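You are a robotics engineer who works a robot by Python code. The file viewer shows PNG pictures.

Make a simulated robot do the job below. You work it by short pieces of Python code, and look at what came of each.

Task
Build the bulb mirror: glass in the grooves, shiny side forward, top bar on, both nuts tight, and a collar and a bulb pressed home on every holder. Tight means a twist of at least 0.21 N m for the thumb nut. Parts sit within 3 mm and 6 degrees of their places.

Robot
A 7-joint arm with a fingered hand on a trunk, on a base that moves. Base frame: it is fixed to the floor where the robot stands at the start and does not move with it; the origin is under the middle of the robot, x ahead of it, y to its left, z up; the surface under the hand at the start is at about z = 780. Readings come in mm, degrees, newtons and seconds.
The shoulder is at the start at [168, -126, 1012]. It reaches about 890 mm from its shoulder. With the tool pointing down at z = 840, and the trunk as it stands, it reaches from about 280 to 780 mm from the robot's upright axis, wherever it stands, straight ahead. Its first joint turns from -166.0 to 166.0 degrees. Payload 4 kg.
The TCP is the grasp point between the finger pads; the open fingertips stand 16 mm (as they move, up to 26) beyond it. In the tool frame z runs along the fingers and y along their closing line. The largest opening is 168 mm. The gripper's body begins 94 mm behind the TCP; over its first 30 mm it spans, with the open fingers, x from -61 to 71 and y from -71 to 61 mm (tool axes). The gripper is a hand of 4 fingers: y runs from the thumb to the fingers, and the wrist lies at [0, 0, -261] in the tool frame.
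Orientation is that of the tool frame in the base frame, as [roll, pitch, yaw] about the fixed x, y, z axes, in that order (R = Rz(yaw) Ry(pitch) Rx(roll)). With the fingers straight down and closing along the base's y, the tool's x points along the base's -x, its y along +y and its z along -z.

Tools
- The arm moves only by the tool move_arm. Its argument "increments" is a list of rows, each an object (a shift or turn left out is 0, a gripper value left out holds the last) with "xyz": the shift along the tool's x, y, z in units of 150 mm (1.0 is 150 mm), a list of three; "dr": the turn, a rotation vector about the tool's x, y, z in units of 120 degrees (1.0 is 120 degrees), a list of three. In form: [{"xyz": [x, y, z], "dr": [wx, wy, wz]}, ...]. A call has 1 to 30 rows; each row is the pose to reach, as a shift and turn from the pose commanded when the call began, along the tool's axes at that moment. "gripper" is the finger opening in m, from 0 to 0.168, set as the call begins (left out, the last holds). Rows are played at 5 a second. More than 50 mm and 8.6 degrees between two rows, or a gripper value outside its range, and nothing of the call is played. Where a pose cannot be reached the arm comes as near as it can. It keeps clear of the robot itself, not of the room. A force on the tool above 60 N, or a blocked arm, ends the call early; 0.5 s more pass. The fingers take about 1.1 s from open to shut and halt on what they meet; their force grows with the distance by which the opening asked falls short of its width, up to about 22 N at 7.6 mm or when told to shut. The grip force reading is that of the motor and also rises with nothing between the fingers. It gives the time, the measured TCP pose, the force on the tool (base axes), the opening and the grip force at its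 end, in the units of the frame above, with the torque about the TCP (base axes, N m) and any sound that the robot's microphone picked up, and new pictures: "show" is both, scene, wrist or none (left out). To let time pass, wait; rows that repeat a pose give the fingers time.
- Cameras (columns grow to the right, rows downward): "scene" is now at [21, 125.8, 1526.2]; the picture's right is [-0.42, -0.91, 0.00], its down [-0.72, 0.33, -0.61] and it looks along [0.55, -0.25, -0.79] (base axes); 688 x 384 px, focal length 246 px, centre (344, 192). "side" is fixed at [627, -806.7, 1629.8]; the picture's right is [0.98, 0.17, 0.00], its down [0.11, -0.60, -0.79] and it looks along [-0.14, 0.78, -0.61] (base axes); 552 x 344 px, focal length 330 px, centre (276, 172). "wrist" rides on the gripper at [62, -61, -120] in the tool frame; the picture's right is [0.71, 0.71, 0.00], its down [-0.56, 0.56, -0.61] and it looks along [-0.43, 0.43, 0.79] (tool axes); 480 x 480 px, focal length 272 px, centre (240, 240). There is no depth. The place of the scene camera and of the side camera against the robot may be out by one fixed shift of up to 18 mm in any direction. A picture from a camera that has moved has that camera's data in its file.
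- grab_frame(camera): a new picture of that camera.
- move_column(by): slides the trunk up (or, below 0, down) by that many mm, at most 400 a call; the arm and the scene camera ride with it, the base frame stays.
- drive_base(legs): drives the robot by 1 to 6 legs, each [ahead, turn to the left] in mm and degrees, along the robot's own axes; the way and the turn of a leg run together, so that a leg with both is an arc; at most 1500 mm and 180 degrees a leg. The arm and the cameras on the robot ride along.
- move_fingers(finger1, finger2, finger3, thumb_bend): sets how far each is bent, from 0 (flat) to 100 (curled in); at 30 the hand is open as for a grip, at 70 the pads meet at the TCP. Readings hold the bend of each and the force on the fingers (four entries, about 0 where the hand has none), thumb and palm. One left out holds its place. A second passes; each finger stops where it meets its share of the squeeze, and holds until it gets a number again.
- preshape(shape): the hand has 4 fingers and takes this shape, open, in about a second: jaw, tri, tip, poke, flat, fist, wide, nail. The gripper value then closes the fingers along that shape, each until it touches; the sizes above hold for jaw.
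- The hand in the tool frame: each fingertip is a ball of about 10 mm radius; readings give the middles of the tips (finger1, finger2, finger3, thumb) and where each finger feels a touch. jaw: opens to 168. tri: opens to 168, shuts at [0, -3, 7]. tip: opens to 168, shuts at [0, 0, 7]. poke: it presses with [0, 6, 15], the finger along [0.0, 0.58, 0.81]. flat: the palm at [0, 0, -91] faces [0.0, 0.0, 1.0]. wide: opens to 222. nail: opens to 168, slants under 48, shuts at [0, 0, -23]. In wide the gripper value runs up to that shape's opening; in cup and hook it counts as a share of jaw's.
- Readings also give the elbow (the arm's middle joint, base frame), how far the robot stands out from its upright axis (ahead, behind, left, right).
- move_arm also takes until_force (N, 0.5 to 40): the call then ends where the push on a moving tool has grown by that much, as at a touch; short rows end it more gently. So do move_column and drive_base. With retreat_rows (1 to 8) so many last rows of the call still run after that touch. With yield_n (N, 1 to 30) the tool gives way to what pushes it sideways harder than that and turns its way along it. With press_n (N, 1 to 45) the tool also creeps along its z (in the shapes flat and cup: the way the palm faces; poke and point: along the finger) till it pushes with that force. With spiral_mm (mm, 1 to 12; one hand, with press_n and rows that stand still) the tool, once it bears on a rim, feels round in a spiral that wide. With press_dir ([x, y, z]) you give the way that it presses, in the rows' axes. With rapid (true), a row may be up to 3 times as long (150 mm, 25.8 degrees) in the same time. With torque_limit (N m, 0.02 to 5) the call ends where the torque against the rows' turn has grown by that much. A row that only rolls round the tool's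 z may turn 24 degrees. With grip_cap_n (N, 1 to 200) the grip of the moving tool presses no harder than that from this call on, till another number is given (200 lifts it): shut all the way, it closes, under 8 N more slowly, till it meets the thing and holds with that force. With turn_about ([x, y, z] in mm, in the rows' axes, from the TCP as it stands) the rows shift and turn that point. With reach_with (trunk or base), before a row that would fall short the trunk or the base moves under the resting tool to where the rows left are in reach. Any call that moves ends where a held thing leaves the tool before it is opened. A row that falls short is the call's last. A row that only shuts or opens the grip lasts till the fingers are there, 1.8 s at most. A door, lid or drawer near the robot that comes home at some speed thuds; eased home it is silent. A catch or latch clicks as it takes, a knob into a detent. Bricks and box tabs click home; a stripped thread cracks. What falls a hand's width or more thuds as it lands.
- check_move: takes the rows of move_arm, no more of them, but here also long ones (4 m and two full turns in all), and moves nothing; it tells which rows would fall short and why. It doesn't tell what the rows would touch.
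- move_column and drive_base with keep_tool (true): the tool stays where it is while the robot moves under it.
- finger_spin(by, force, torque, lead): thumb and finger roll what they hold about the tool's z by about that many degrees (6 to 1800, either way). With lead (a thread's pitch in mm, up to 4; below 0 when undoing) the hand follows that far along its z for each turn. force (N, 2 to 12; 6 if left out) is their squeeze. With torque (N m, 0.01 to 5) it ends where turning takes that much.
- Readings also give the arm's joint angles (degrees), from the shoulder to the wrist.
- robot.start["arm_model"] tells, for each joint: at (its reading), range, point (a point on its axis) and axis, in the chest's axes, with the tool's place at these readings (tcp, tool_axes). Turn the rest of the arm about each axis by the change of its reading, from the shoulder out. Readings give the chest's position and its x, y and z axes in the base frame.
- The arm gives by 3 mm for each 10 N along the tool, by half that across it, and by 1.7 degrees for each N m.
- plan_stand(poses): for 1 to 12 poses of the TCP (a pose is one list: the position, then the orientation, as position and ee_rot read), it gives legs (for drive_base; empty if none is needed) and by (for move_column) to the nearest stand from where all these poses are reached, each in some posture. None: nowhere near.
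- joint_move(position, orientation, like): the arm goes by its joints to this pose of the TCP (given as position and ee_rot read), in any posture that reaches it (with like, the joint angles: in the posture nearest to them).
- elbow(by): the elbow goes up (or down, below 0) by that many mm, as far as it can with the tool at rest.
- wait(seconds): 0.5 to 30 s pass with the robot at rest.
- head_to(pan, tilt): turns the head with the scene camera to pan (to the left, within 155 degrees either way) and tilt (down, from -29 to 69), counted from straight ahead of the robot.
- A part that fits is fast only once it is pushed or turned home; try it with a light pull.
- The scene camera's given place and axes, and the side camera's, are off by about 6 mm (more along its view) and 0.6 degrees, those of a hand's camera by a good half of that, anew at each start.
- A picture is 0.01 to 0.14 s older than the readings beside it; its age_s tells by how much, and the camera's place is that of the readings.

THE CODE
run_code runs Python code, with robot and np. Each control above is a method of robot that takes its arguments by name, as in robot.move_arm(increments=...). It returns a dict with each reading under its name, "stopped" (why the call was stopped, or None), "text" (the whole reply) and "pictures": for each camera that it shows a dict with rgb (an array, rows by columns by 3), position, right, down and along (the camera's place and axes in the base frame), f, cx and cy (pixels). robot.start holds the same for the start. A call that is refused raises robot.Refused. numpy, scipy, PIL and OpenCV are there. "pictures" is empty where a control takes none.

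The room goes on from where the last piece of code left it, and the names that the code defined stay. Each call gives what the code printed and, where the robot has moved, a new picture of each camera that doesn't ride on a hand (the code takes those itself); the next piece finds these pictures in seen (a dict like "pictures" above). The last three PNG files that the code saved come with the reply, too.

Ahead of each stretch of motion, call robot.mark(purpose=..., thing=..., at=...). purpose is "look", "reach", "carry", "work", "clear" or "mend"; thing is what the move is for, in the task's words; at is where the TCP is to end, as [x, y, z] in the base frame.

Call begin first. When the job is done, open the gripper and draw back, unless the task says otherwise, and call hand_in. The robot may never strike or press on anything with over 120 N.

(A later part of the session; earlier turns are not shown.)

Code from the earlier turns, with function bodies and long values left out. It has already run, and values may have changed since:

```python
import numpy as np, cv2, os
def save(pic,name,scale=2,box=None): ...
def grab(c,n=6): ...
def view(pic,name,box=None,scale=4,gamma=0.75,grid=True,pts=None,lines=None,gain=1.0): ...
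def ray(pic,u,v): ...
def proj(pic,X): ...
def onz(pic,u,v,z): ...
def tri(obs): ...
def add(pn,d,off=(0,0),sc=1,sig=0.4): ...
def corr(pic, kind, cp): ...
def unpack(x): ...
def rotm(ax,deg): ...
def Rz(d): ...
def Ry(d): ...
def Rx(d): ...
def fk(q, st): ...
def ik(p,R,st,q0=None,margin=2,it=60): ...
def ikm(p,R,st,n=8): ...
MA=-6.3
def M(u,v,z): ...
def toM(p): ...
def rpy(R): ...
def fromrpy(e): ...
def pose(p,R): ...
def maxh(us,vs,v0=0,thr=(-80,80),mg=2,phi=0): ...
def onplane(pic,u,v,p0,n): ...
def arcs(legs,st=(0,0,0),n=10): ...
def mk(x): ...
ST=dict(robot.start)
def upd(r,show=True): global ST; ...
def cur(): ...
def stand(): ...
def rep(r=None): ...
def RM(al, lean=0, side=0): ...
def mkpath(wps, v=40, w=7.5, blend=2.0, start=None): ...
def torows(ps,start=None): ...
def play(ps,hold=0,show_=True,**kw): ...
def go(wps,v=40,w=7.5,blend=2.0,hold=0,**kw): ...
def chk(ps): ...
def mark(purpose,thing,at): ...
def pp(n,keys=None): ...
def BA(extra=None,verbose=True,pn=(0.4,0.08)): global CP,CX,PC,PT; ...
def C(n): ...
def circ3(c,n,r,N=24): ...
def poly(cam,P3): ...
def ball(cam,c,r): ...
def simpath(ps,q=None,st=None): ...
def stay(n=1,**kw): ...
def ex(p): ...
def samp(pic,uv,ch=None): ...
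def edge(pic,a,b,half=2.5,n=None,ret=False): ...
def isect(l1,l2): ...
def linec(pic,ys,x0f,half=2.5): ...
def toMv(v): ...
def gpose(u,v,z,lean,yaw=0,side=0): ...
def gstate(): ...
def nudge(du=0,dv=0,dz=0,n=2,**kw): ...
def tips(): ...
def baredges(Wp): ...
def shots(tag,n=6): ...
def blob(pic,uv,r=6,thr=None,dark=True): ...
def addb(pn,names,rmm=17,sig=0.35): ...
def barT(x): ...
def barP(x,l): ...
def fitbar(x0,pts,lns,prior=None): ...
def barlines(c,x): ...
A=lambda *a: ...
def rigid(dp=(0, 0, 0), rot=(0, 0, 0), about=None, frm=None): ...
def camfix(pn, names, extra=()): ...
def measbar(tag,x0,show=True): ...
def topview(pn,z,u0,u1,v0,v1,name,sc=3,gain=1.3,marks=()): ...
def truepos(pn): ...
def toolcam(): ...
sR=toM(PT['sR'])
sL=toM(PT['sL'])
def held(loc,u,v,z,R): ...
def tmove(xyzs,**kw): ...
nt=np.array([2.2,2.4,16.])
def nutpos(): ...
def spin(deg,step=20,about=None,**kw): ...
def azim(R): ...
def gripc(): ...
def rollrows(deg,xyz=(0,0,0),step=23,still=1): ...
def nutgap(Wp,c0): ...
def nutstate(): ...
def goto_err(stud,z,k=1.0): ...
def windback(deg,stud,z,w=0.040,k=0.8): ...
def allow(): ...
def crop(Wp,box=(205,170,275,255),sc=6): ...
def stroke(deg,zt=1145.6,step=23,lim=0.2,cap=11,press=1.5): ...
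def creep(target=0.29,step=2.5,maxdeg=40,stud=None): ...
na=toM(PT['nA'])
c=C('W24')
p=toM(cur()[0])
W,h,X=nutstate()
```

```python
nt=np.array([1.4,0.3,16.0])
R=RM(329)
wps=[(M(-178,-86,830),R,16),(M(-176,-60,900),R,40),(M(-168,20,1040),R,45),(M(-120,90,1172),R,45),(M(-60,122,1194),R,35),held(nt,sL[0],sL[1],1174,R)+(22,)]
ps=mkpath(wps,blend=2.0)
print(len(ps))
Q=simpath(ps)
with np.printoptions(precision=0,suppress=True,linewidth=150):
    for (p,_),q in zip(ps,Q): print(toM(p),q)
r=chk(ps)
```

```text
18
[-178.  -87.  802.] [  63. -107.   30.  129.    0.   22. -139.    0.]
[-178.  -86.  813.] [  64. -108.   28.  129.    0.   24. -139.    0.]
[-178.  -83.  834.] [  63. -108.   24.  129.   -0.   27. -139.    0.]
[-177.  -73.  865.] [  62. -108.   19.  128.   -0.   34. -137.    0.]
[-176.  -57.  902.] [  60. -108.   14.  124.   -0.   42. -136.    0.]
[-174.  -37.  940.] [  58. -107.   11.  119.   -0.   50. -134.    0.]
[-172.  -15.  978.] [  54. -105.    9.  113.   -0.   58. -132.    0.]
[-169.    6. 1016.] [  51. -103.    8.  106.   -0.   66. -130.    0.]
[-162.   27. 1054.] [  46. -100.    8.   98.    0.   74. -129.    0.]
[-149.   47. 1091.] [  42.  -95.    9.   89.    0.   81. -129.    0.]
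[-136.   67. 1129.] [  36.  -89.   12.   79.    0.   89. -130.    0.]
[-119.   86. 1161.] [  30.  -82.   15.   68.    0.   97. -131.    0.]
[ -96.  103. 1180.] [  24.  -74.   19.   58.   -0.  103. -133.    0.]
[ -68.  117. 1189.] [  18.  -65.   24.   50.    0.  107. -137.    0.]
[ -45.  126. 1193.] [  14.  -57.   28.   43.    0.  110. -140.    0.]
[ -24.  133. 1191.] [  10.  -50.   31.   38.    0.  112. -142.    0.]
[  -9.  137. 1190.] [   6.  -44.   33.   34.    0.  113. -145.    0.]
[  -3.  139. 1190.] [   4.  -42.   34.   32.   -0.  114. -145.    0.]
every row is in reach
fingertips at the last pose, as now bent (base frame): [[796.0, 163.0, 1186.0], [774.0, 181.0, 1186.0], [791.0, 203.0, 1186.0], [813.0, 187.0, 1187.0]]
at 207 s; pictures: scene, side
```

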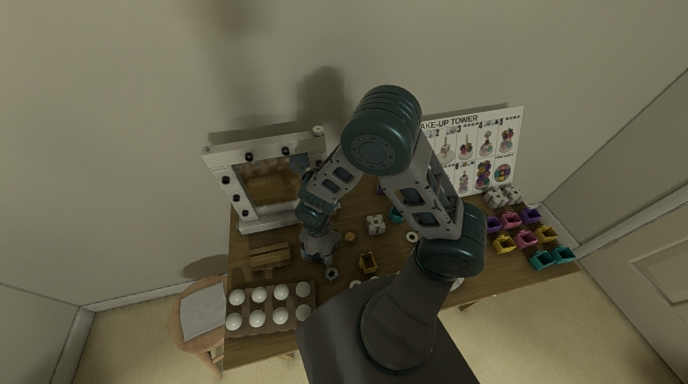

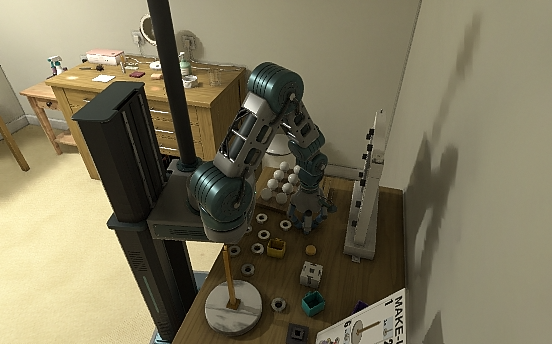

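```python
mark('carry','thumb nut',held(nt,sL[0],sL[1],1133,R)[0])
play(ps,hold=1)
print(nutpos(),gripc(),ST.get('touch'))
W,S,D=shots('25')
c=C('W25')
pts=[proj(c,M(sL[0],sL[1],z)) for z in (1127.4,1141)]
print(pts)
view(W,'w.png',box=(140,100,340,300),scale=4,gain=1.0,pts=pts)
view(W,'w2.png',scale=2,gain=1.0,pts=pts)
```

```text
t 211.7 M [  -5.   139.2 1192.9] rpy [-179.6, 0.1, -82.3] F [0.4, 0.1, -0.2] T [-0.03, 0.02, 0.03] w 24.4 gf 22.0 stop None
   q [-7.6, -26.1, 25.2, 45.8, -0.5, 108.6, -148.8] chest [255.6, -109.6, 1103.8] ff [19.9, 20.0, 20.1, 0.1, 19.0, 0.0]
   extra {'touch': [[13.0, 0.2, 5.8], [0.4, 13.3, 5.3], [-12.6, 0.0, 6.1], [-0.9, -14.1, 6.0]], "joints allow a turn about the tool's z of": [340.0, -20.0]}
[  -4.9  137.8 1176.9] [-0.  -0.1  5.8] [[13.0, 0.2, 5.8], [0.4, 13.3, 5.3], [-12.6, 0.0, 6.1], [-0.9, -14.1, 6.0]]
[array([240.8, 172.9]), array([240.7, 181.1])]
at 212 s; pictures: scene, side, w.png, w2.png
```

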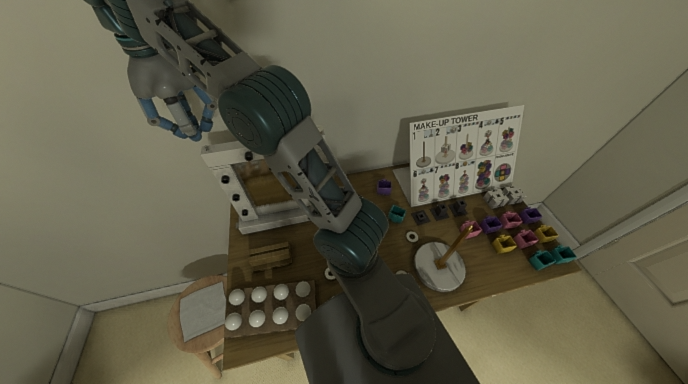

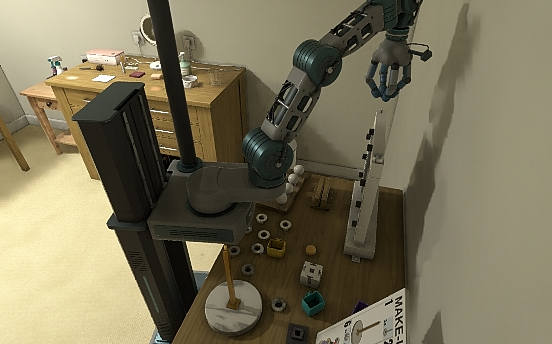

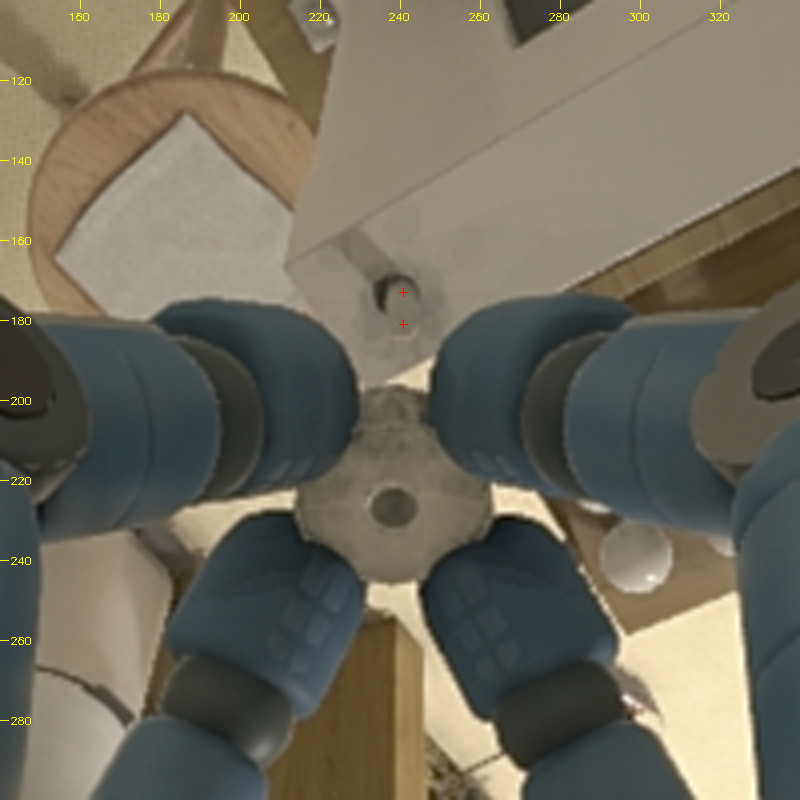

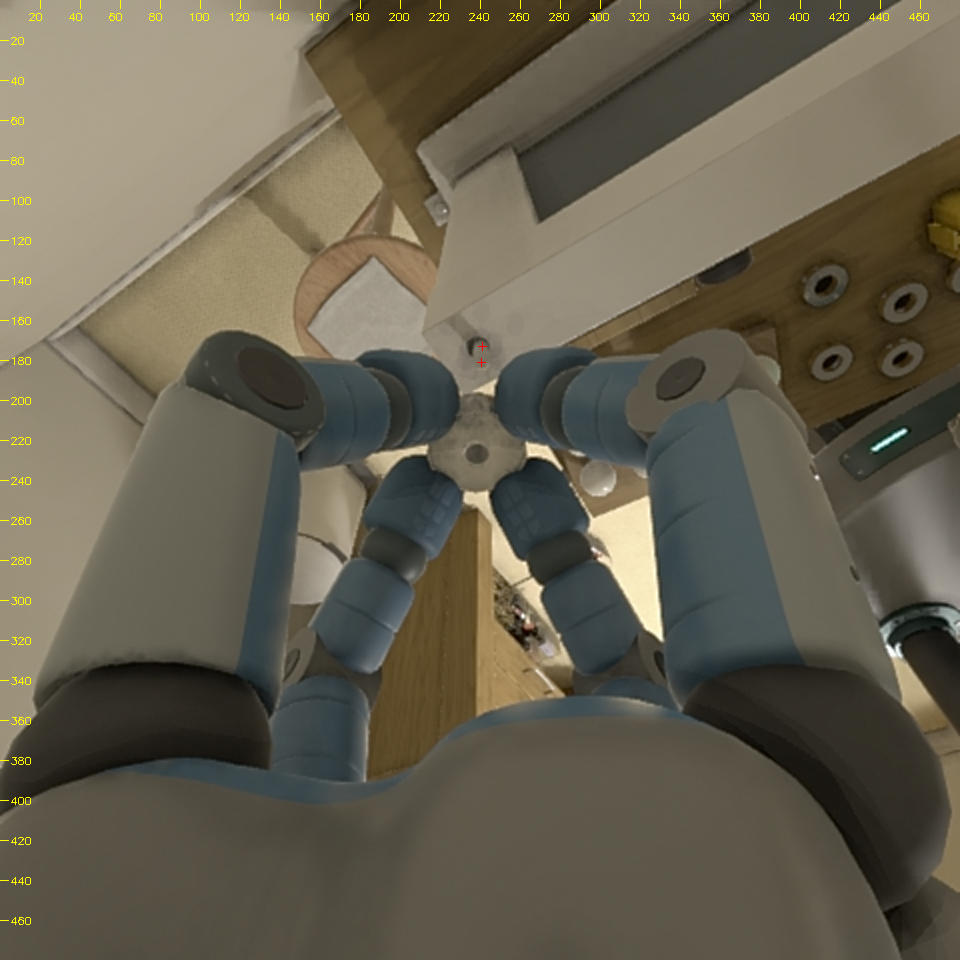

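```python
a=W['rgb'].copy()
def stretch(pic,name,box,scale=10,pts=None,lo=1,hi=99,lines=None):
    x0,y0,x1,y1=box; sub=np.asarray(pic['rgb'],float)[y0:y1,x0:x1]
    l,h_=np.percentile(sub,lo),np.percentile(sub,hi)
    q=dict(pic); q['rgb']=np.clip((np.asarray(pic['rgb'],float)-l)/(h_-l),0,1)*255
    view(q,name,box=box,scale=scale,gamma=1.0,pts=pts,lines=lines)
stretch(W,'w.png',(222,158,258,194),22,pts=pts,lo=20)
Wp,h,X=nutstate(); print(h,X)
```

```text
[238.6 227.1] [0.3 0.3 2. ]
at 212 s; pictures: w.png
```

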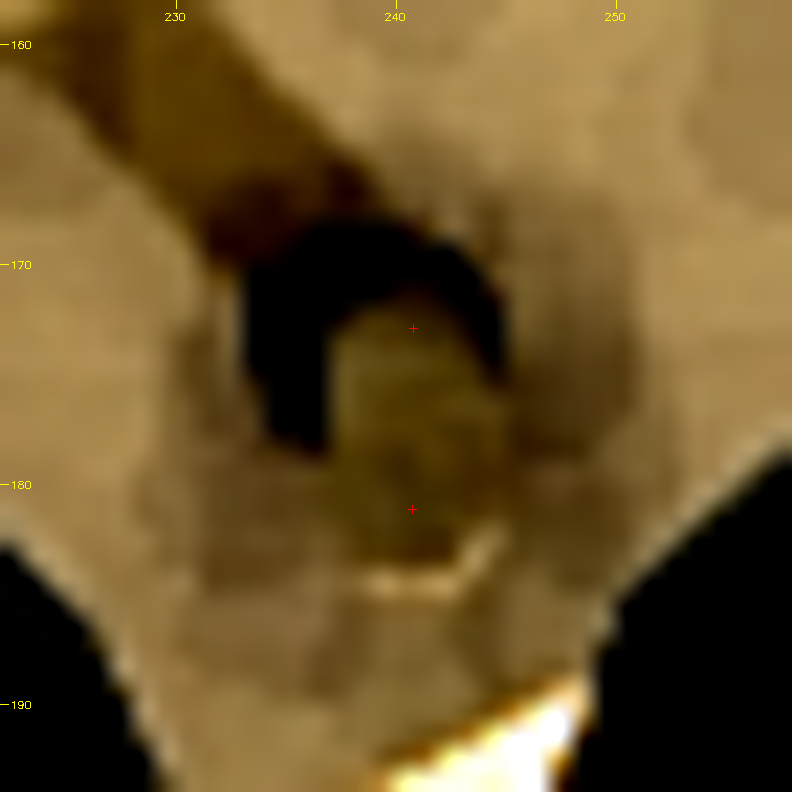

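```python
nt=np.array([0.3,-0.1,16.0])
go([held(nt,sL[0],sL[1],1146,RM(329))],v=14,blend=1.5,hold=1)
print(nutpos())
```

```text
t 213.2 M [  -5.1  138.  1161. ] rpy [179.8, -0.2, -82.1] F [-0.8, 0.4, -0.7] T [0.0, -0.01, -0.02] w 24.4 gf 21.7 stop None
   q [-4.0, -30.6, 23.0, 56.0, -0.2, 101.3, -148.2] chest [255.6, -109.6, 1103.8] ff [20.6, 20.1, 20.6, 0.1, 19.1, 0.1]
   extra {'touch': [[14.2, -0.4, 5.0], [-0.2, 13.2, 5.6], [-12.6, -0.2, 6.1], [-0.5, -14.3, 5.9]], "joints allow a turn about the tool's z of": [340.0, -20.0]}
[  -4.9  137.6 1145. ]
at 213 s; pictures: scene, side
```

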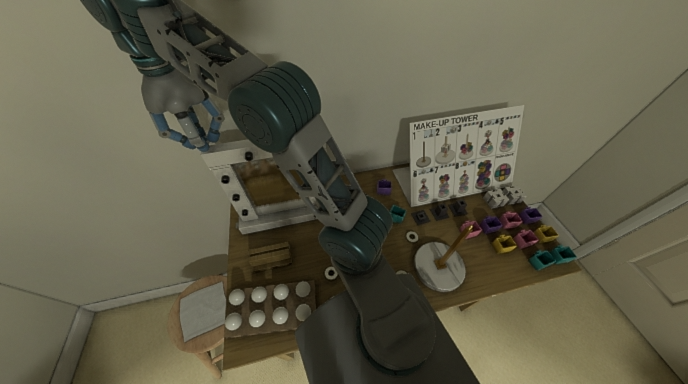

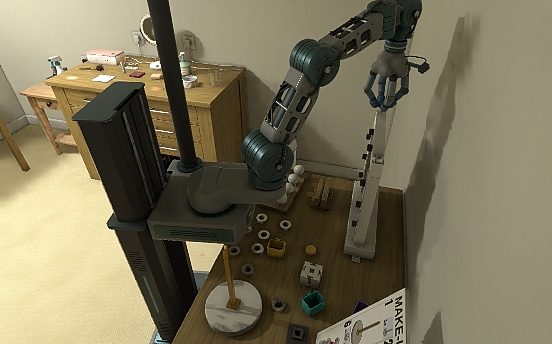

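```python
p,R=cur(); n_=nutpos(); d=Rz(MA)@np.array([0.8*(sL[0]-n_[0]),0.8*(sL[1]-n_[1]),0])
ps=[(p+d+[0,0,-1],R),(p+d+[0,0,-3],R)]+[(p+d+[0,0,-3-3*i],R) for i in range(1,6)]
play(ps,until_force=3)
print(nutpos())
Wp,h,X=nutstate(); print(h,X)
view(Wp,'w.png',box=(170,150,310,290),scale=6,pts=[h])
```

```text
t 214.7 M [  -1.9  137.  1156.2] rpy [179.9, -0.1, -82.2] F [0.0, 0.4, 1.3] T [0.03, 0.02, -0.02] w 24.4 gf 22.1 stop stopped in row 5: the force on the tool changed by as much as was asked; the commanded pose now lies on the row's line, as far along as the tool got
   q [-3.7, -30.8, 23.2, 56.7, -0.1, 100.3, -148.4] chest [255.5, -109.6, 1103.8] ff [20.7, 21.1, 20.7, 0.1, 19.2, 0.1]
   extra {'touch': [[13.2, 0.2, 5.7], [0.2, 12.7, 5.4], [-12.4, 0.3, 5.8], [0.2, -13.6, 6.5]], "joints allow a turn about the tool's z of": [340.0, -20.0], 'stopped in row 5': "the force on the tool changed by as much as was asked; the commanded pose now lies on the row's line, as far along as the tool got"}
[  -1.8  136.7 1140.2]
[238.3 227. ] [0.2 0.2 2. ]
at 215 s; pictures: scene, side, w.png
```

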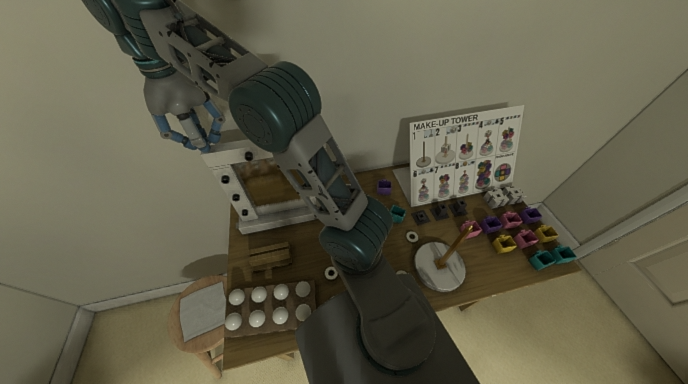

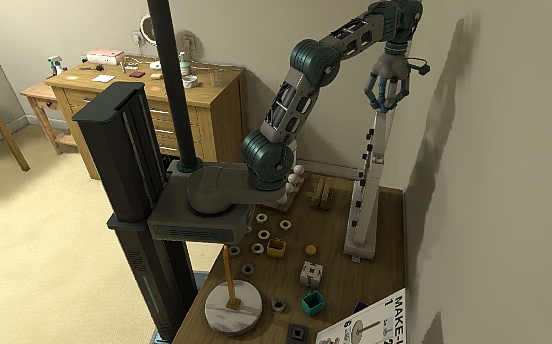

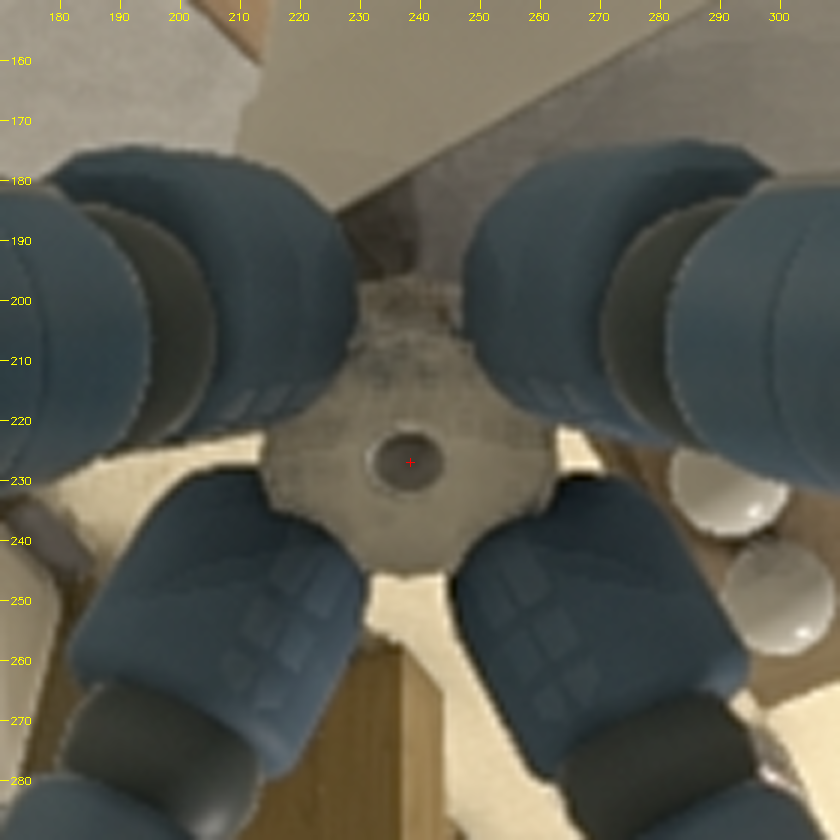

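```python
p,R=cur(); d=Rz(MA)@np.array([-1.6,0.4,0])
play([(p+d*f,R) for f in (0.33,0.66,1,1,1,1,1,1)],press_n=2.5)
print(nutpos())
```

```text
t 216.8 M [  -4.8  137.1 1150.8] rpy [179.9, -0.1, -82.2] F [0.2, -0.5, -1.2] T [0.03, -0.02, 0.03] w 24.5 gf 21.6 stop None
   q [-3.1, -31.8, 22.6, 58.9, -0.2, 98.8, -147.9] chest [255.5, -109.7, 1103.8] ff [20.9, 21.0, 20.7, 0.0, 19.5, 0.0]
   extra {'mean force': [-0.03, 0.17, -0.67], 'touch': [[14.5, 0.5, 6.3], [-0.4, 13.0, 4.8], [-12.4, 0.0, 6.3], [0.9, -13.7, 6.1]], "joints allow a turn about the tool's z of": [340.0, -20.0]}
[  -4.6  136.8 1134.8]
at 217 s; pictures: scene, side
```

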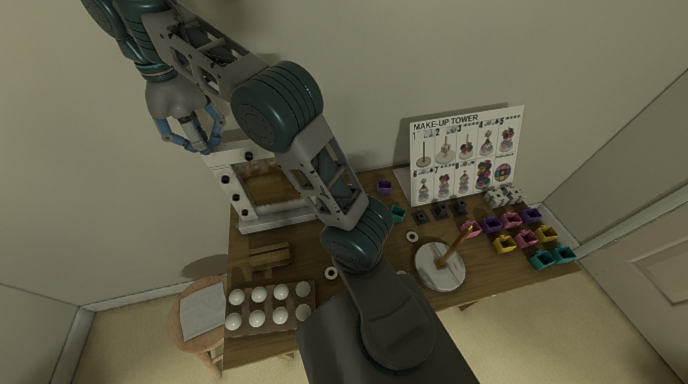

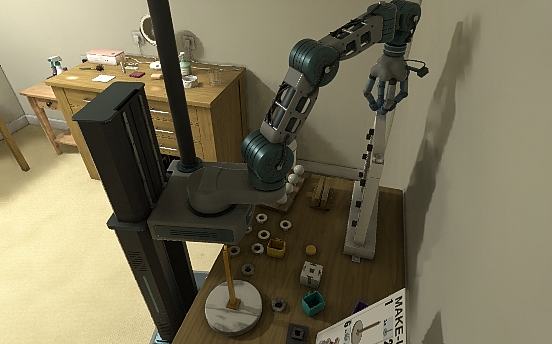

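```python
mark('work','thumb nut',M(sL[0],sL[1],1145.6))
r=spin(315,22.5,about=[0.3,-0.1,0],torque_limit=0.2,press_n=2.5)
print(nutpos(),gripc(),azim(cur()[1]))
Wp,h,X=nutstate(); print(h,X)
view(Wp,'w.png',box=(170,150,310,290),scale=6,pts=[h])
```

```text
t 220.1 M [  -3.8  137.1 1146.9] rpy [179.9, 0.2, -37.1] F [-0.3, -3.0, 0.4] T [-0.03, -0.05, 0.0] w 24.5 gf 22.0 stop None
   q [-40.5, 20.5, 19.2, 64.7, 1.3, 96.4, 150.6] chest [255.5, -110.0, 1103.8] ff [22.1, 20.4, 21.5, 0.1, 19.1, 0.0]
   extra {'touch': [[15.3, -0.3, 6.8], [0.2, 13.2, 5.4], [-13.1, 0.3, 5.6], [0.7, -14.5, 6.2]], "joints allow a turn about the tool's z of": [20.0, -340.0]}
[  -3.5  137.1 1130.9] [ 0.8 -0.3  6. ] 14.200305434103313
[238.7 227.6] [0.4 0.4 1.5]
at 220 s; pictures: scene, side, w.png
```

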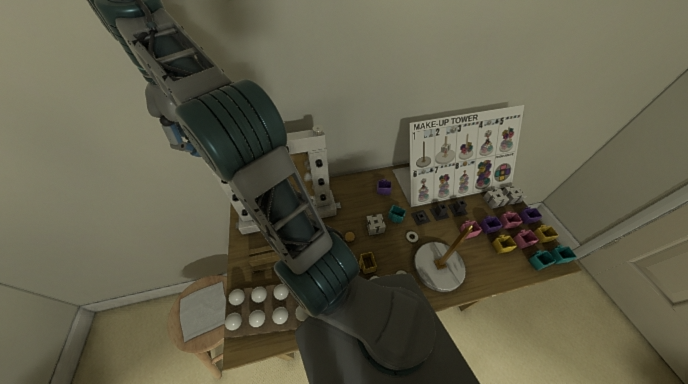

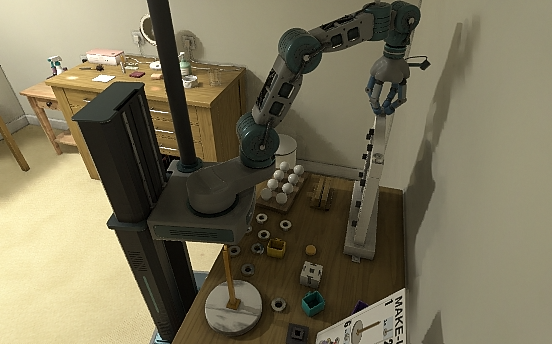

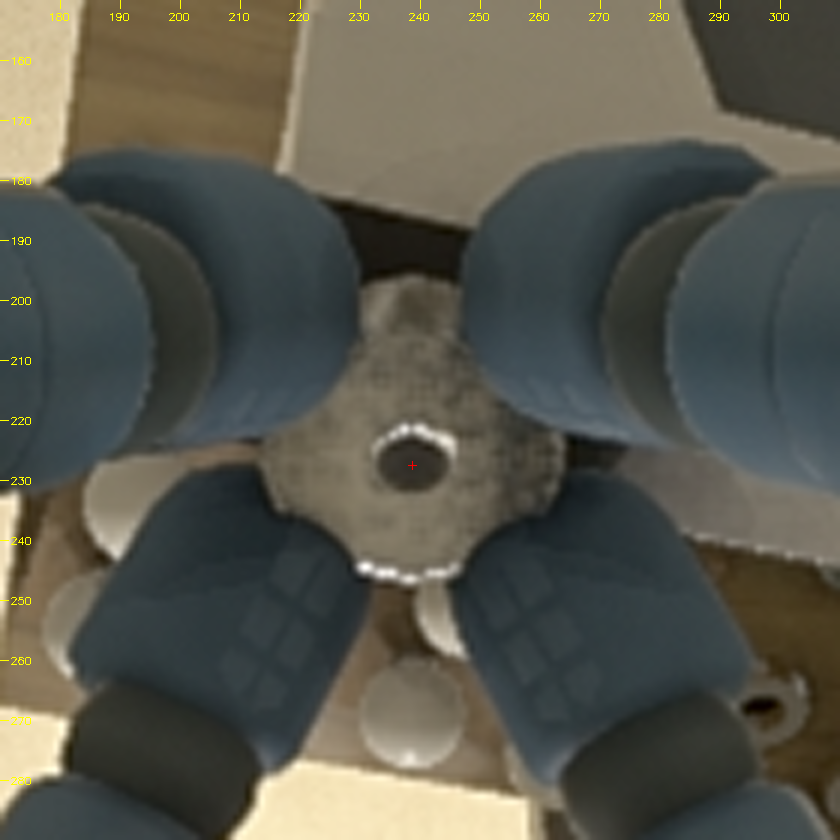

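```python
sL2=np.array([-3.5,137.1])
windback(310,sL2,1146)
print('allow',allow())
r=stroke(min(310,allow()-10))
print(toM(cur()[0]),gripc(),azim(cur()[1]))
Wp,h,X=nutstate(); print(h,X,'nut top z',toM(cur()[0])[2]-X[2])
view(Wp,'w.png',box=(170,150,310,290),scale=6,pts=[h])
```

```text
t 224.4 M [  -3.7  137.4 1145.2] rpy [-180.0, -0.1, -86.5] F [0.2, -0.2, 0.4] T [-0.02, 0.01, 0.0] w 39.6 gf 0.1 stop None
   q [-3.0, -31.8, 21.9, 61.0, -0.7, 97.3, -143.0] chest [255.5, -109.5, 1103.8] ff [0.0, 0.0, 0.0, 0.1, 0.0, 0.0]
   extra {"joints allow a turn about the tool's z of": [330.0, -30.0]}
allow 330.0
grip [0.1 0.2 6.5] [6.0, 7.4, 6.7, 0.1, 10.1, 0.0] z [  -3.1  137.4 1145. ]
t 229.2 M [  -4.   137.8 1143.8] rpy [-179.9, 0.0, -37.1] F [4.2, 0.1, 0.2] T [0.06, -0.01, 0.2] w 21.8 gf 10.6 stop None
   q [-40.0, 20.0, 18.4, 66.1, -0.1, 95.3, 152.1] chest [255.8, -109.4, 1103.8] ff [10.9, 11.1, 7.9, 0.0, 16.3, 0.1]
   extra {'touch': [[14.5, -0.8, 5.8], [0.4, 15.6, 8.5], [-12.9, 0.8, 5.6], [2.0, -17.1, 12.1]], "joints allow a turn about the tool's z of": [20.0, -340.0]}
[  -4.   137.8 1143.8] [ 1.  -0.4  8. ] 14.199956366746544
[239.6 229.9] [ 0.7  0.7 -0.7] nut top z 1144.497916787577
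at 229 s; pictures: scene, side, w.png
```

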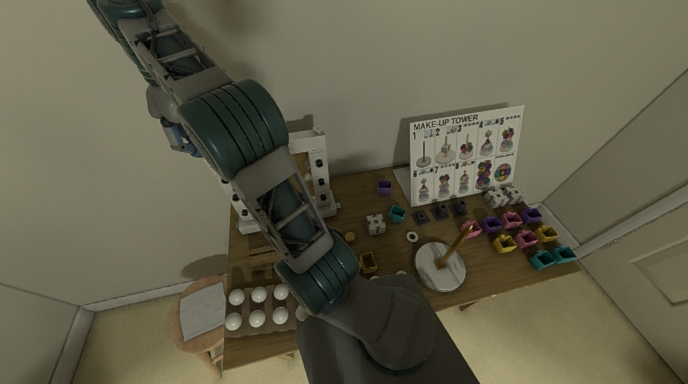

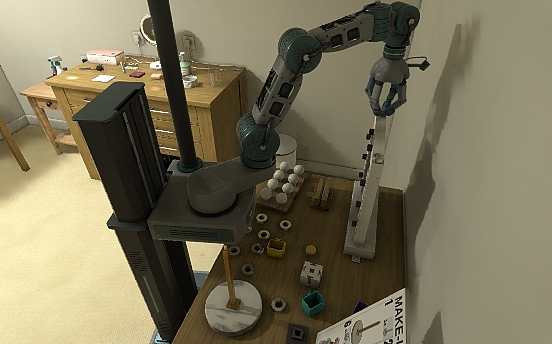

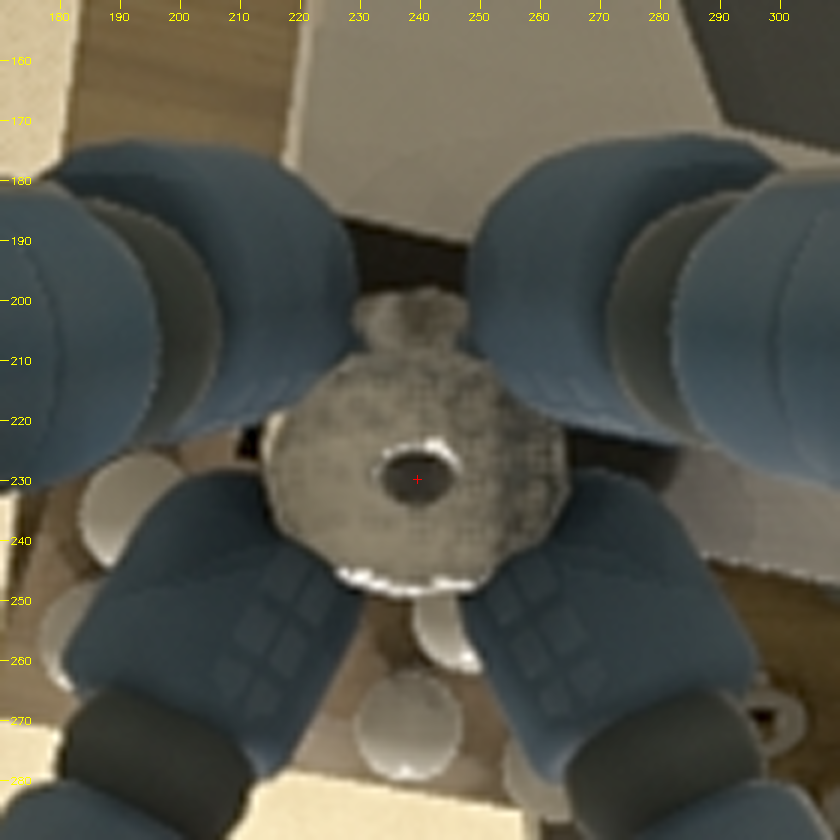

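```python
def stroke2(deg,zt=1146.2,step=23,lim=0.2,cap=12,lead=0.8):
    dz=toM(cur()[0])[2]-zt; dz=dz if abs(dz)>0.8 else 0
    rows=[{'xyz':[0,0,dz*0.8/150]}]*5 if dz else [{'xyz':[0,0,0]}]
    r=upd(robot.move_arm(increments=rows,gripper=0.0,grip_cap_n=cap),show=False)
    if gripc() is None or min(r['finger forces'][i] for i in (0,1,2,4))<4: r=upd(robot.wait(seconds=0.6),show=False)
    g=gripc(); print('grip',g,r['finger forces'],'z',toM(cur()[0]))
    if g is None: rep(); raise RuntimeError('no grip')
    n=int(np.ceil(deg/step))
    rows=[{'xyz':[0,0,lead*deg*(i+1)/n/360/150],'dr':[0,0,float(deg*(i+1)/n/120)]} for i in range(n)]
    return upd(robot.move_arm(increments=rows,turn_about=[float(g[0]),float(g[1]),0.],torque_limit=lim))
windback(310,sL2,1146.6)
print('allow',allow())
r=stroke2(min(310,allow()-10),zt=1146.4)
print(toM(cur()[0]),gripc(),azim(cur()[1]))
Wp,h,X=nutstate(); print(h,X,'nut top z',toM(cur()[0])[2]-X[2])
view(Wp,'w.png',box=(170,150,310,290),scale=6,pts=[h])
```

```text
t 234.1 M [  -2.9  135.2 1146.3] rpy [180.0, -0.3, -86.8] F [0.0, 0.0, 0.9] T [0.03, 0.04, -0.02] w 39.7 gf 0.1 stop None
   q [-3.3, -31.2, 22.2, 60.2, -1.6, 97.9, -142.2] chest [255.6, -109.7, 1103.9] ff [0.0, 0.0, 0.1, 0.0, 0.0, 0.1]
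   extra {"joints allow a turn about the tool's z of": [330.0, -30.0]}
allow 330.0
grip [-0.1  0.5  7.1] [4.5, 5.5, 4.5, 0.0, 6.9, 0.0] z [  -2.6  135.3 1146.2]
t 238.5 M [  -2.8  138.  1144.5] rpy [180.0, -0.1, -37.4] F [1.0, 2.5, -0.7] T [0.05, -0.01, 0.04] w 20.4 gf 11.6 stop None
   q [-38.8, 18.4, 18.5, 65.6, 0.2, 95.8, 152.5] chest [255.9, -109.3, 1103.8] ff [9.6, 12.2, 11.0, 0.0, 13.9, 0.0]
   extra {'touch': [[13.1, 0.6, 6.4], [-1.4, 15.1, 6.8], [-14.2, -0.5, 7.1], [1.0, -13.3, 6.7]], "joints allow a turn about the tool's z of": [20.0, -340.0]}
[  -2.8  138.  1144.5] [-0.4  0.5  6.7] 13.900043633253459
[238.5 228.8] [0.3 0.3 0.4] nut top z 1144.1119104693687
at 238 s; pictures: scene, side, w.png
```

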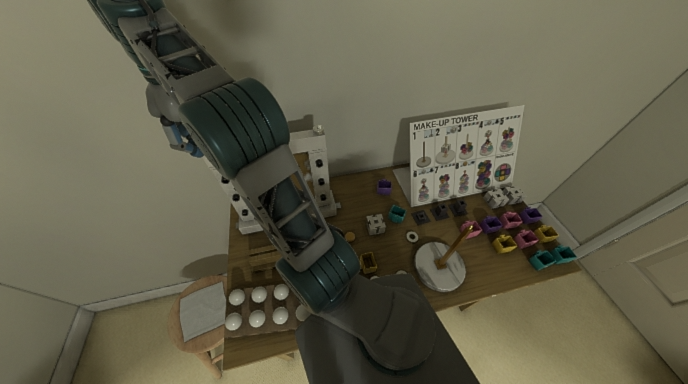

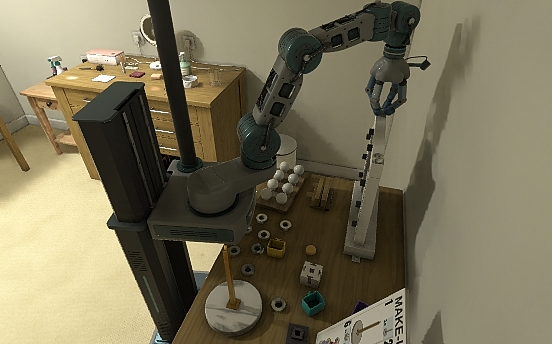

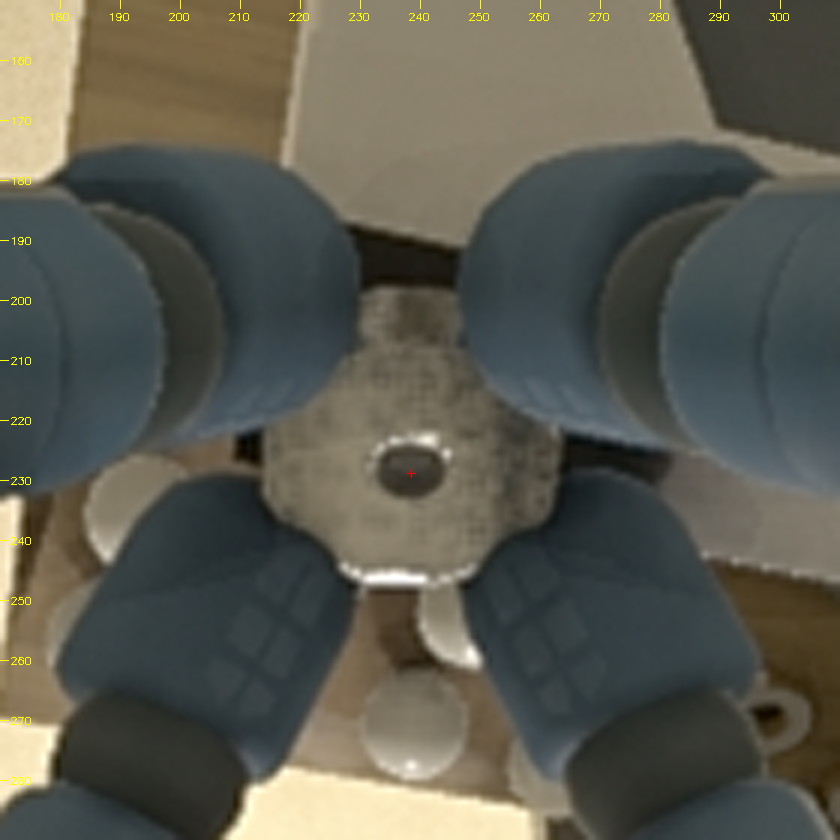

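```python
windback(310,sL2,1146.4)
print('allow',allow())
r=stroke2(min(310,allow()-10),zt=1146.0,lead=0.5)
print(toM(cur()[0]),gripc(),azim(cur()[1]))
Wp,h,X=nutstate(); print(h,X,'nut top z',toM(cur()[0])[2]-X[2])
view(Wp,'w.png',box=(170,150,310,290),scale=6,pts=[h])
```

```text
t 242.9 M [  -5.   137.9 1147. ] rpy [-180.0, -0.1, -86.7] F [0.2, 0.3, 0.1] T [0.02, -0.06, 0.01] w 40.2 gf 0.0 stop None
   q [-2.1, -33.1, 22.0, 60.2, -0.7, 97.8, -142.5] chest [255.6, -109.5, 1103.8] ff [0.0, 0.0, 0.0, 0.0, 0.0, 0.0]
   extra {"joints allow a turn about the tool's z of": [330.0, -30.0]}
allow 330.0
grip [-0.4 -0.5  6.4] [7.9, 7.8, 8.9, 0.1, 7.9, 0.1] z [  -5.   136.7 1146.6]
t 248.8 M [  -4.6  134.1 1145.4] rpy [179.8, 0.1, -37.0] F [-0.8, -1.6, -0.6] T [-0.02, 0.02, 0.02] w 25.2 gf 12.3 stop None
   q [-39.1, 18.8, 18.8, 65.3, 0.8, 96.3, 151.4] chest [255.5, -109.8, 1103.8] ff [8.7, 8.2, 9.4, 0.0, 7.4, 0.1]
   extra {'touch': [[13.1, -0.1, 6.3], [0.9, 11.9, 5.7], [-14.9, 0.3, 7.6], [0.4, -14.9, 5.5]], "joints allow a turn about the tool's z of": [20.0, -340.0]}
[  -4.6  134.1 1145.4] [-0.1 -0.7  6.3] 14.300043633253452
[235.7 226. ] [-0.8 -0.8  3. ] nut top z 1142.404099561847
at 249 s; pictures: scene, side, w.png
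```

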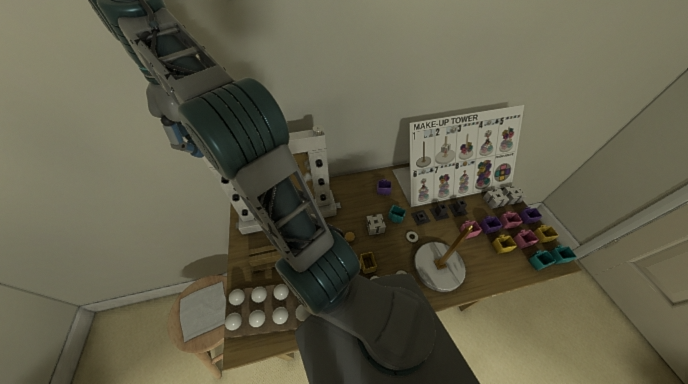

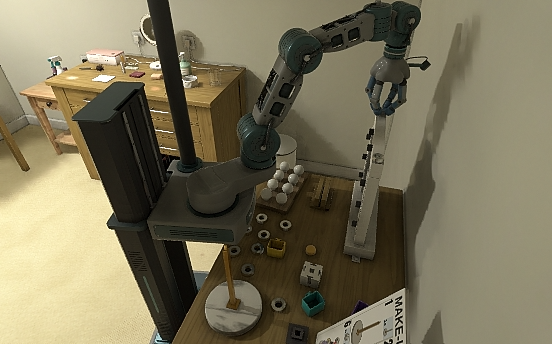

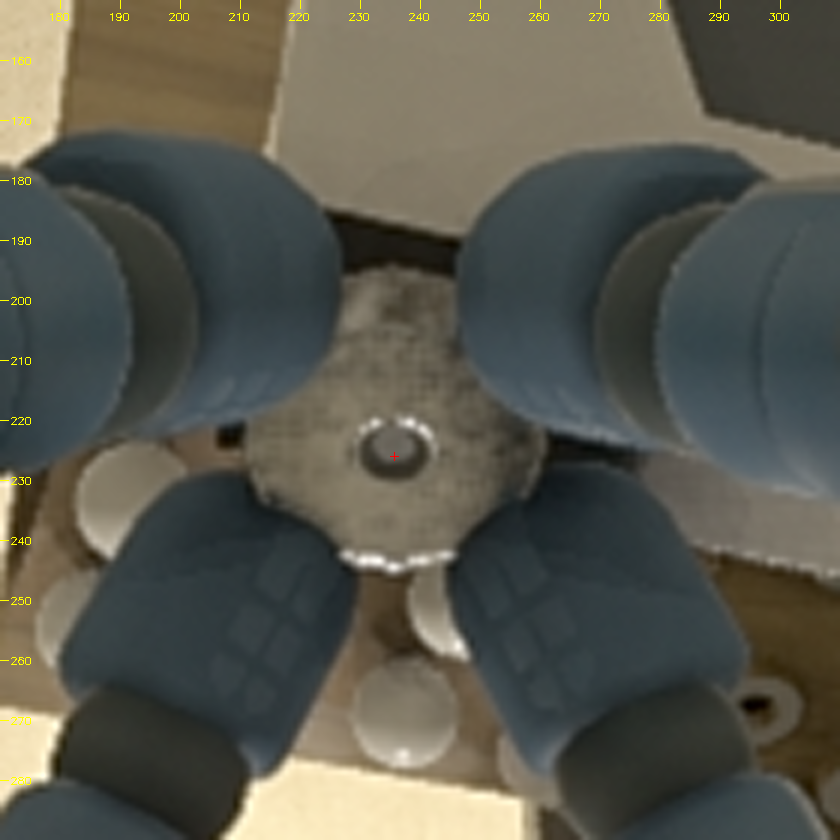

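```python
windback(310,sL2,1146.0)
print('allow',allow())
r=stroke2(min(310,allow()-10),zt=1145.7,lead=0.4,step=14,lim=0.18)
print(toM(cur()[0]),gripc(),azim(cur()[1]))
Wp,h,X=nutstate(); print(h,X,'nut top z',toM(cur()[0])[2]-X[2])
view(Wp,'w.png',box=(170,150,310,290),scale=6,pts=[h])
```

```text
t 253.5 M [  -3.1  138.4 1147.7] rpy [-179.7, -0.1, -86.9] F [0.0, -0.8, -0.2] T [0.0, 0.01, -0.04] w 39.6 gf 0.0 stop None
   q [-2.7, -32.2, 22.6, 59.3, -1.2, 98.0, -142.1] chest [255.6, -109.6, 1103.8] ff [0.0, 0.0, 0.0, 0.0, 0.1, 0.1]
   extra {"joints allow a turn about the tool's z of": [330.0, -30.0]}
allow 330.0
grip [1.3 0.9 6.5] [8.6, 7.4, 7.5, 0.1, 7.8, 0.0] z [  -1.6  138.5 1146.7]
t 260.3 M [  -3.1  137.9 1144.8] rpy [179.8, -0.1, -37.0] F [0.7, 0.4, 0.5] T [-0.01, -0.03, 0.02] w 23.8 gf 12.1 stop None
   q [-39.0, 18.6, 18.7, 65.6, -0.8, 95.8, 153.1] chest [255.6, -109.6, 1103.9] ff [11.8, 10.6, 10.3, 0.0, 11.5, 0.0]
   extra {'touch': [[15.5, -0.1, 5.8], [0.9, 15.7, 5.4], [-11.7, 0.4, 6.5], [-0.5, -13.4, 6.1]], "joints allow a turn about the tool's z of": [20.0, -340.0]}
[  -3.1  137.9 1144.8] [1.1 0.6 5.9] 14.299694567757493
[240.8 226.9] [1.2 1.2 2.1] nut top z 1142.6693519619316
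at 261 s; pictures: scene, side, w.png
```

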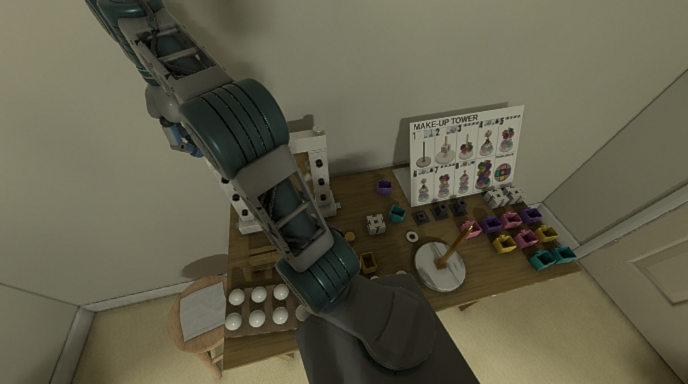

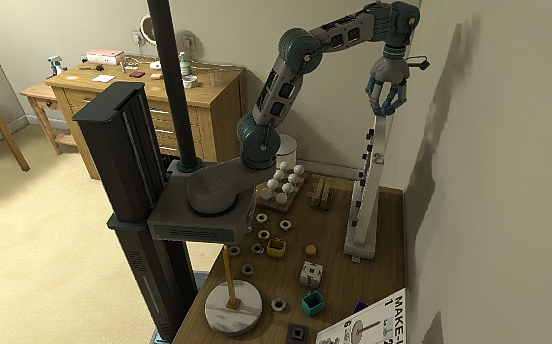

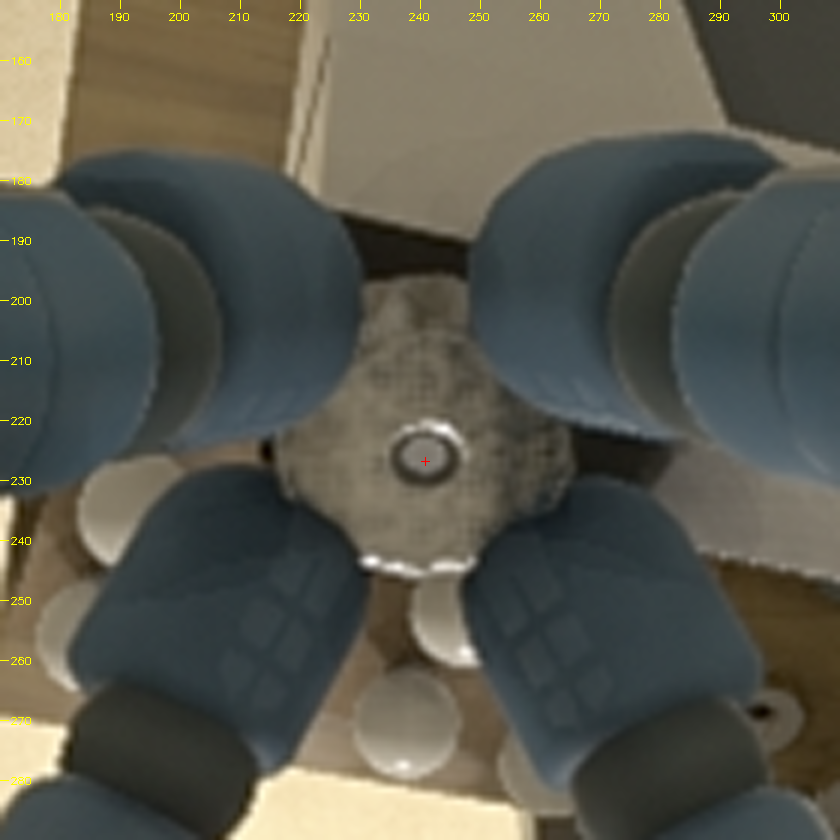

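```python
windback(240,sL2,1145.8)
print('allow',allow())
r=stroke2(240,zt=1145.5,lead=0.3,step=8,lim=0.2,cap=13)
print(toM(cur()[0]),gripc(),azim(cur()[1]))
Wp,h,X=nutstate(); print(h,X,'nut top z',toM(cur()[0])[2]-X[2])
view(Wp,'w.png',box=(170,150,310,290),scale=6,pts=[h])
```

```text
t 264.5 M [  -4.5  138.2 1146.4] rpy [-179.9, 0.2, -156.7] F [-0.6, -0.6, -0.6] T [0.0, 0.01, 0.0] w 41.2 gf 0.1 stop None
   q [-7.7, -25.7, 19.7, 64.0, -0.7, 96.0, -74.3] chest [255.4, -109.5, 1103.8] ff [0.1, 0.0, 0.0, 0.0, 0.0, 0.0]
   extra {"joints allow a turn about the tool's z of": [260.0, -100.0]}
allow 260.0
grip [-0.8 -1.7  6. ] [9.1, 8.2, 8.3, 0.0, 7.3, 0.0] z [  -5.1  139.3 1144.8]
t 268.8 M [  -3.3  138.9 1144.4] rpy [179.6, 0.3, 154.6] F [1.7, 2.6, -0.5] T [-0.02, -0.01, 0.13] w 26.9 gf 12.7 stop stopped in row 7: the torque grew by the amount asked; the commanded pose is now the measured one
   q [-13.6, -17.6, 18.1, 66.5, 0.8, 94.9, -29.4] chest [255.7, -109.3, 1103.9] ff [11.9, 11.2, 12.0, 0.1, 9.6, 0.0]
   extra {'touch': [[13.1, 0.2, 5.3], [0.6, 10.7, 6.0], [-13.9, 0.3, 6.3], [-0.2, -15.2, 6.4]], "joints allow a turn about the tool's z of": [210.0, -150.0], 'stopped in row 7': 'the torque grew by the amount asked; the commanded pose is now the measured one'}
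[  -3.3  138.9 1144.4] [-0.1 -1.   6. ] 205.90074178125883
[233.8 225. ] [-1.5 -1.6  3.9] nut top z 1140.4994710692395
at 269 s; pictures: scene, side, w.png
```

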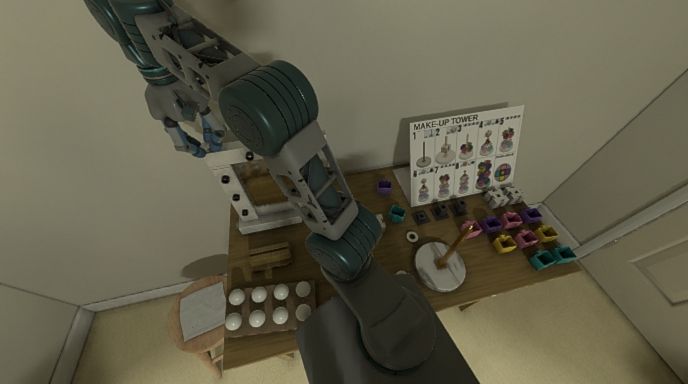

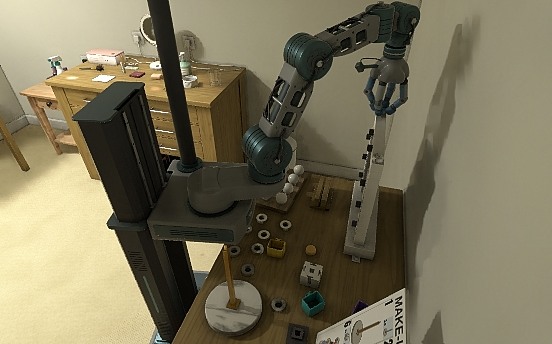

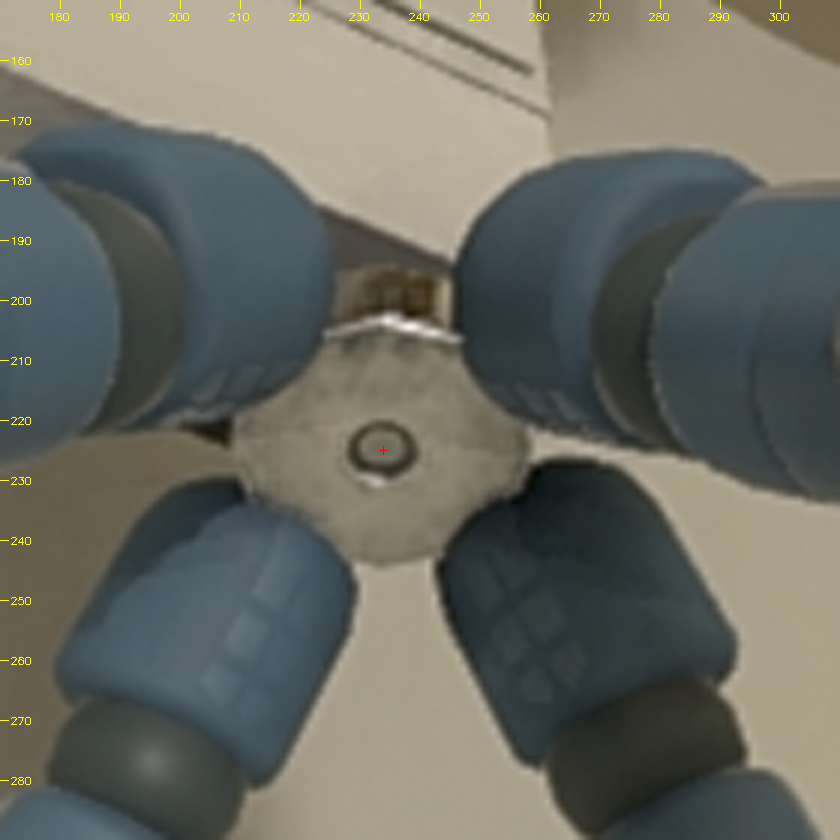

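```python
out=creep(0.29,3,24)
print(ST.get('touch'),toM(cur()[0]))
r=upd(robot.wait(seconds=0.5))
print(r['text'])
```

```text
3 turned 2.7 Tz 0.22 F [1.5, 3.5, 0.0] ff [12.2, 11.4, 12.1, 0.1, 9.8, 0.1] None None
6 turned 5.7 Tz 0.25 F [2.9, 3.9, 0.4] ff [11.8, 11.9, 12.6, 0.1, 9.6, 0.0] None None
9 turned 8.5 Tz 0.25 F [3.9, 1.0, 0.1] ff [11.5, 11.7, 12.8, 0.0, 9.7, 0.1] None None
12 turned 11.7 Tz 0.26 F [3.2, -0.8, -1.2] ff [11.7, 10.9, 13.3, 0.0, 10.4, 0.1] None None
15 turned 14.8 Tz 0.27 F [2.1, -0.1, -0.5] ff [12.2, 11.2, 13.0, 0.0, 10.0, 0.1] None None
18 turned 17.7 Tz 0.29 F [1.6, 2.4, 0.0] ff [13.1, 11.7, 13.3, 0.1, 9.7, 0.0] None None
[[12.7, 0.8, 5.9], [0.2, 11.1, 6.6], [-13.6, -0.2, 6.2], [0.1, -15.7, 5.5]] [  -2.5  140.2 1143.7]
t 274.6 M [  -2.5  140.2 1143.7] rpy [179.5, 0.0, 136.9] F [0.8, 2.3, -0.2] T [0.03, 0.05, 0.3] w 27.1 gf 13.6 stop None
   q [-16.0, -14.2, 17.7, 67.0, 1.6, 94.8, -13.4] chest [255.7, -109.4, 1103.8] ff [13.1, 11.8, 13.4, 0.0, 9.8, 0.0]
   extra {'mean force': [1.99, 2.27, 0.49], 'touch': [[13.3, 0.0, 5.3], [-0.1, 10.9, 6.2], [-14.8, 0.5, 6.5], [-0.4, -15.9, 5.6]]}
clock: 274.6
position: [796.7, 184.4, 1143.7]
ee_rot: [179.5, 0.0, 136.9]
wrist_force: [0.8, 2.3, -0.2]
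mean force: [1.99, 2.27, 0.49]
wrist_torque: [0.03, 0.05, 0.3]
width: 27.1
gripper_force: 13.6
shape: jaw
bend: [65.0, 66.0, 65.0, 63.0]
finger forces: [13.1, 11.8, 13.4, 0.0, 9.8, 0.0]
fingertips: [[20.0, 0.0, 6.0], [0.6, 18.6, 6.3], [-21.4, 0.0, 6.5], [0.0, -22.1, 6.2]]
touch: [[13.3, 0.0, 5.3], [-0.1, 10.9, 6.2], [-14.8, 0.5, 6.5], [-0.4, -15.9, 5.6]]
joint angles: [-16.0, -14.2, 17.7, 67.0, 1.6, 94.8, -13.4]
elbow: [560.6, 21.9, 1343.2]
trunk travel left (down, up): [-588.0, 2.0]
robot x, y, heading: [254.0, -107.3, 4.8]
stands out: [624.0, 262.0, 304.0, 267.0]
chest position: [255.7, -109.4, 1103.8]
chest axes: [[0.9964, 0.0853, -0.0002], [-0.0853, 0.9964, -0.0004], [0.0002, 0.0004, 1.0]]
head pan, tilt: [-24.6, 52.5]
at 275 s; pictures: scene, side
```

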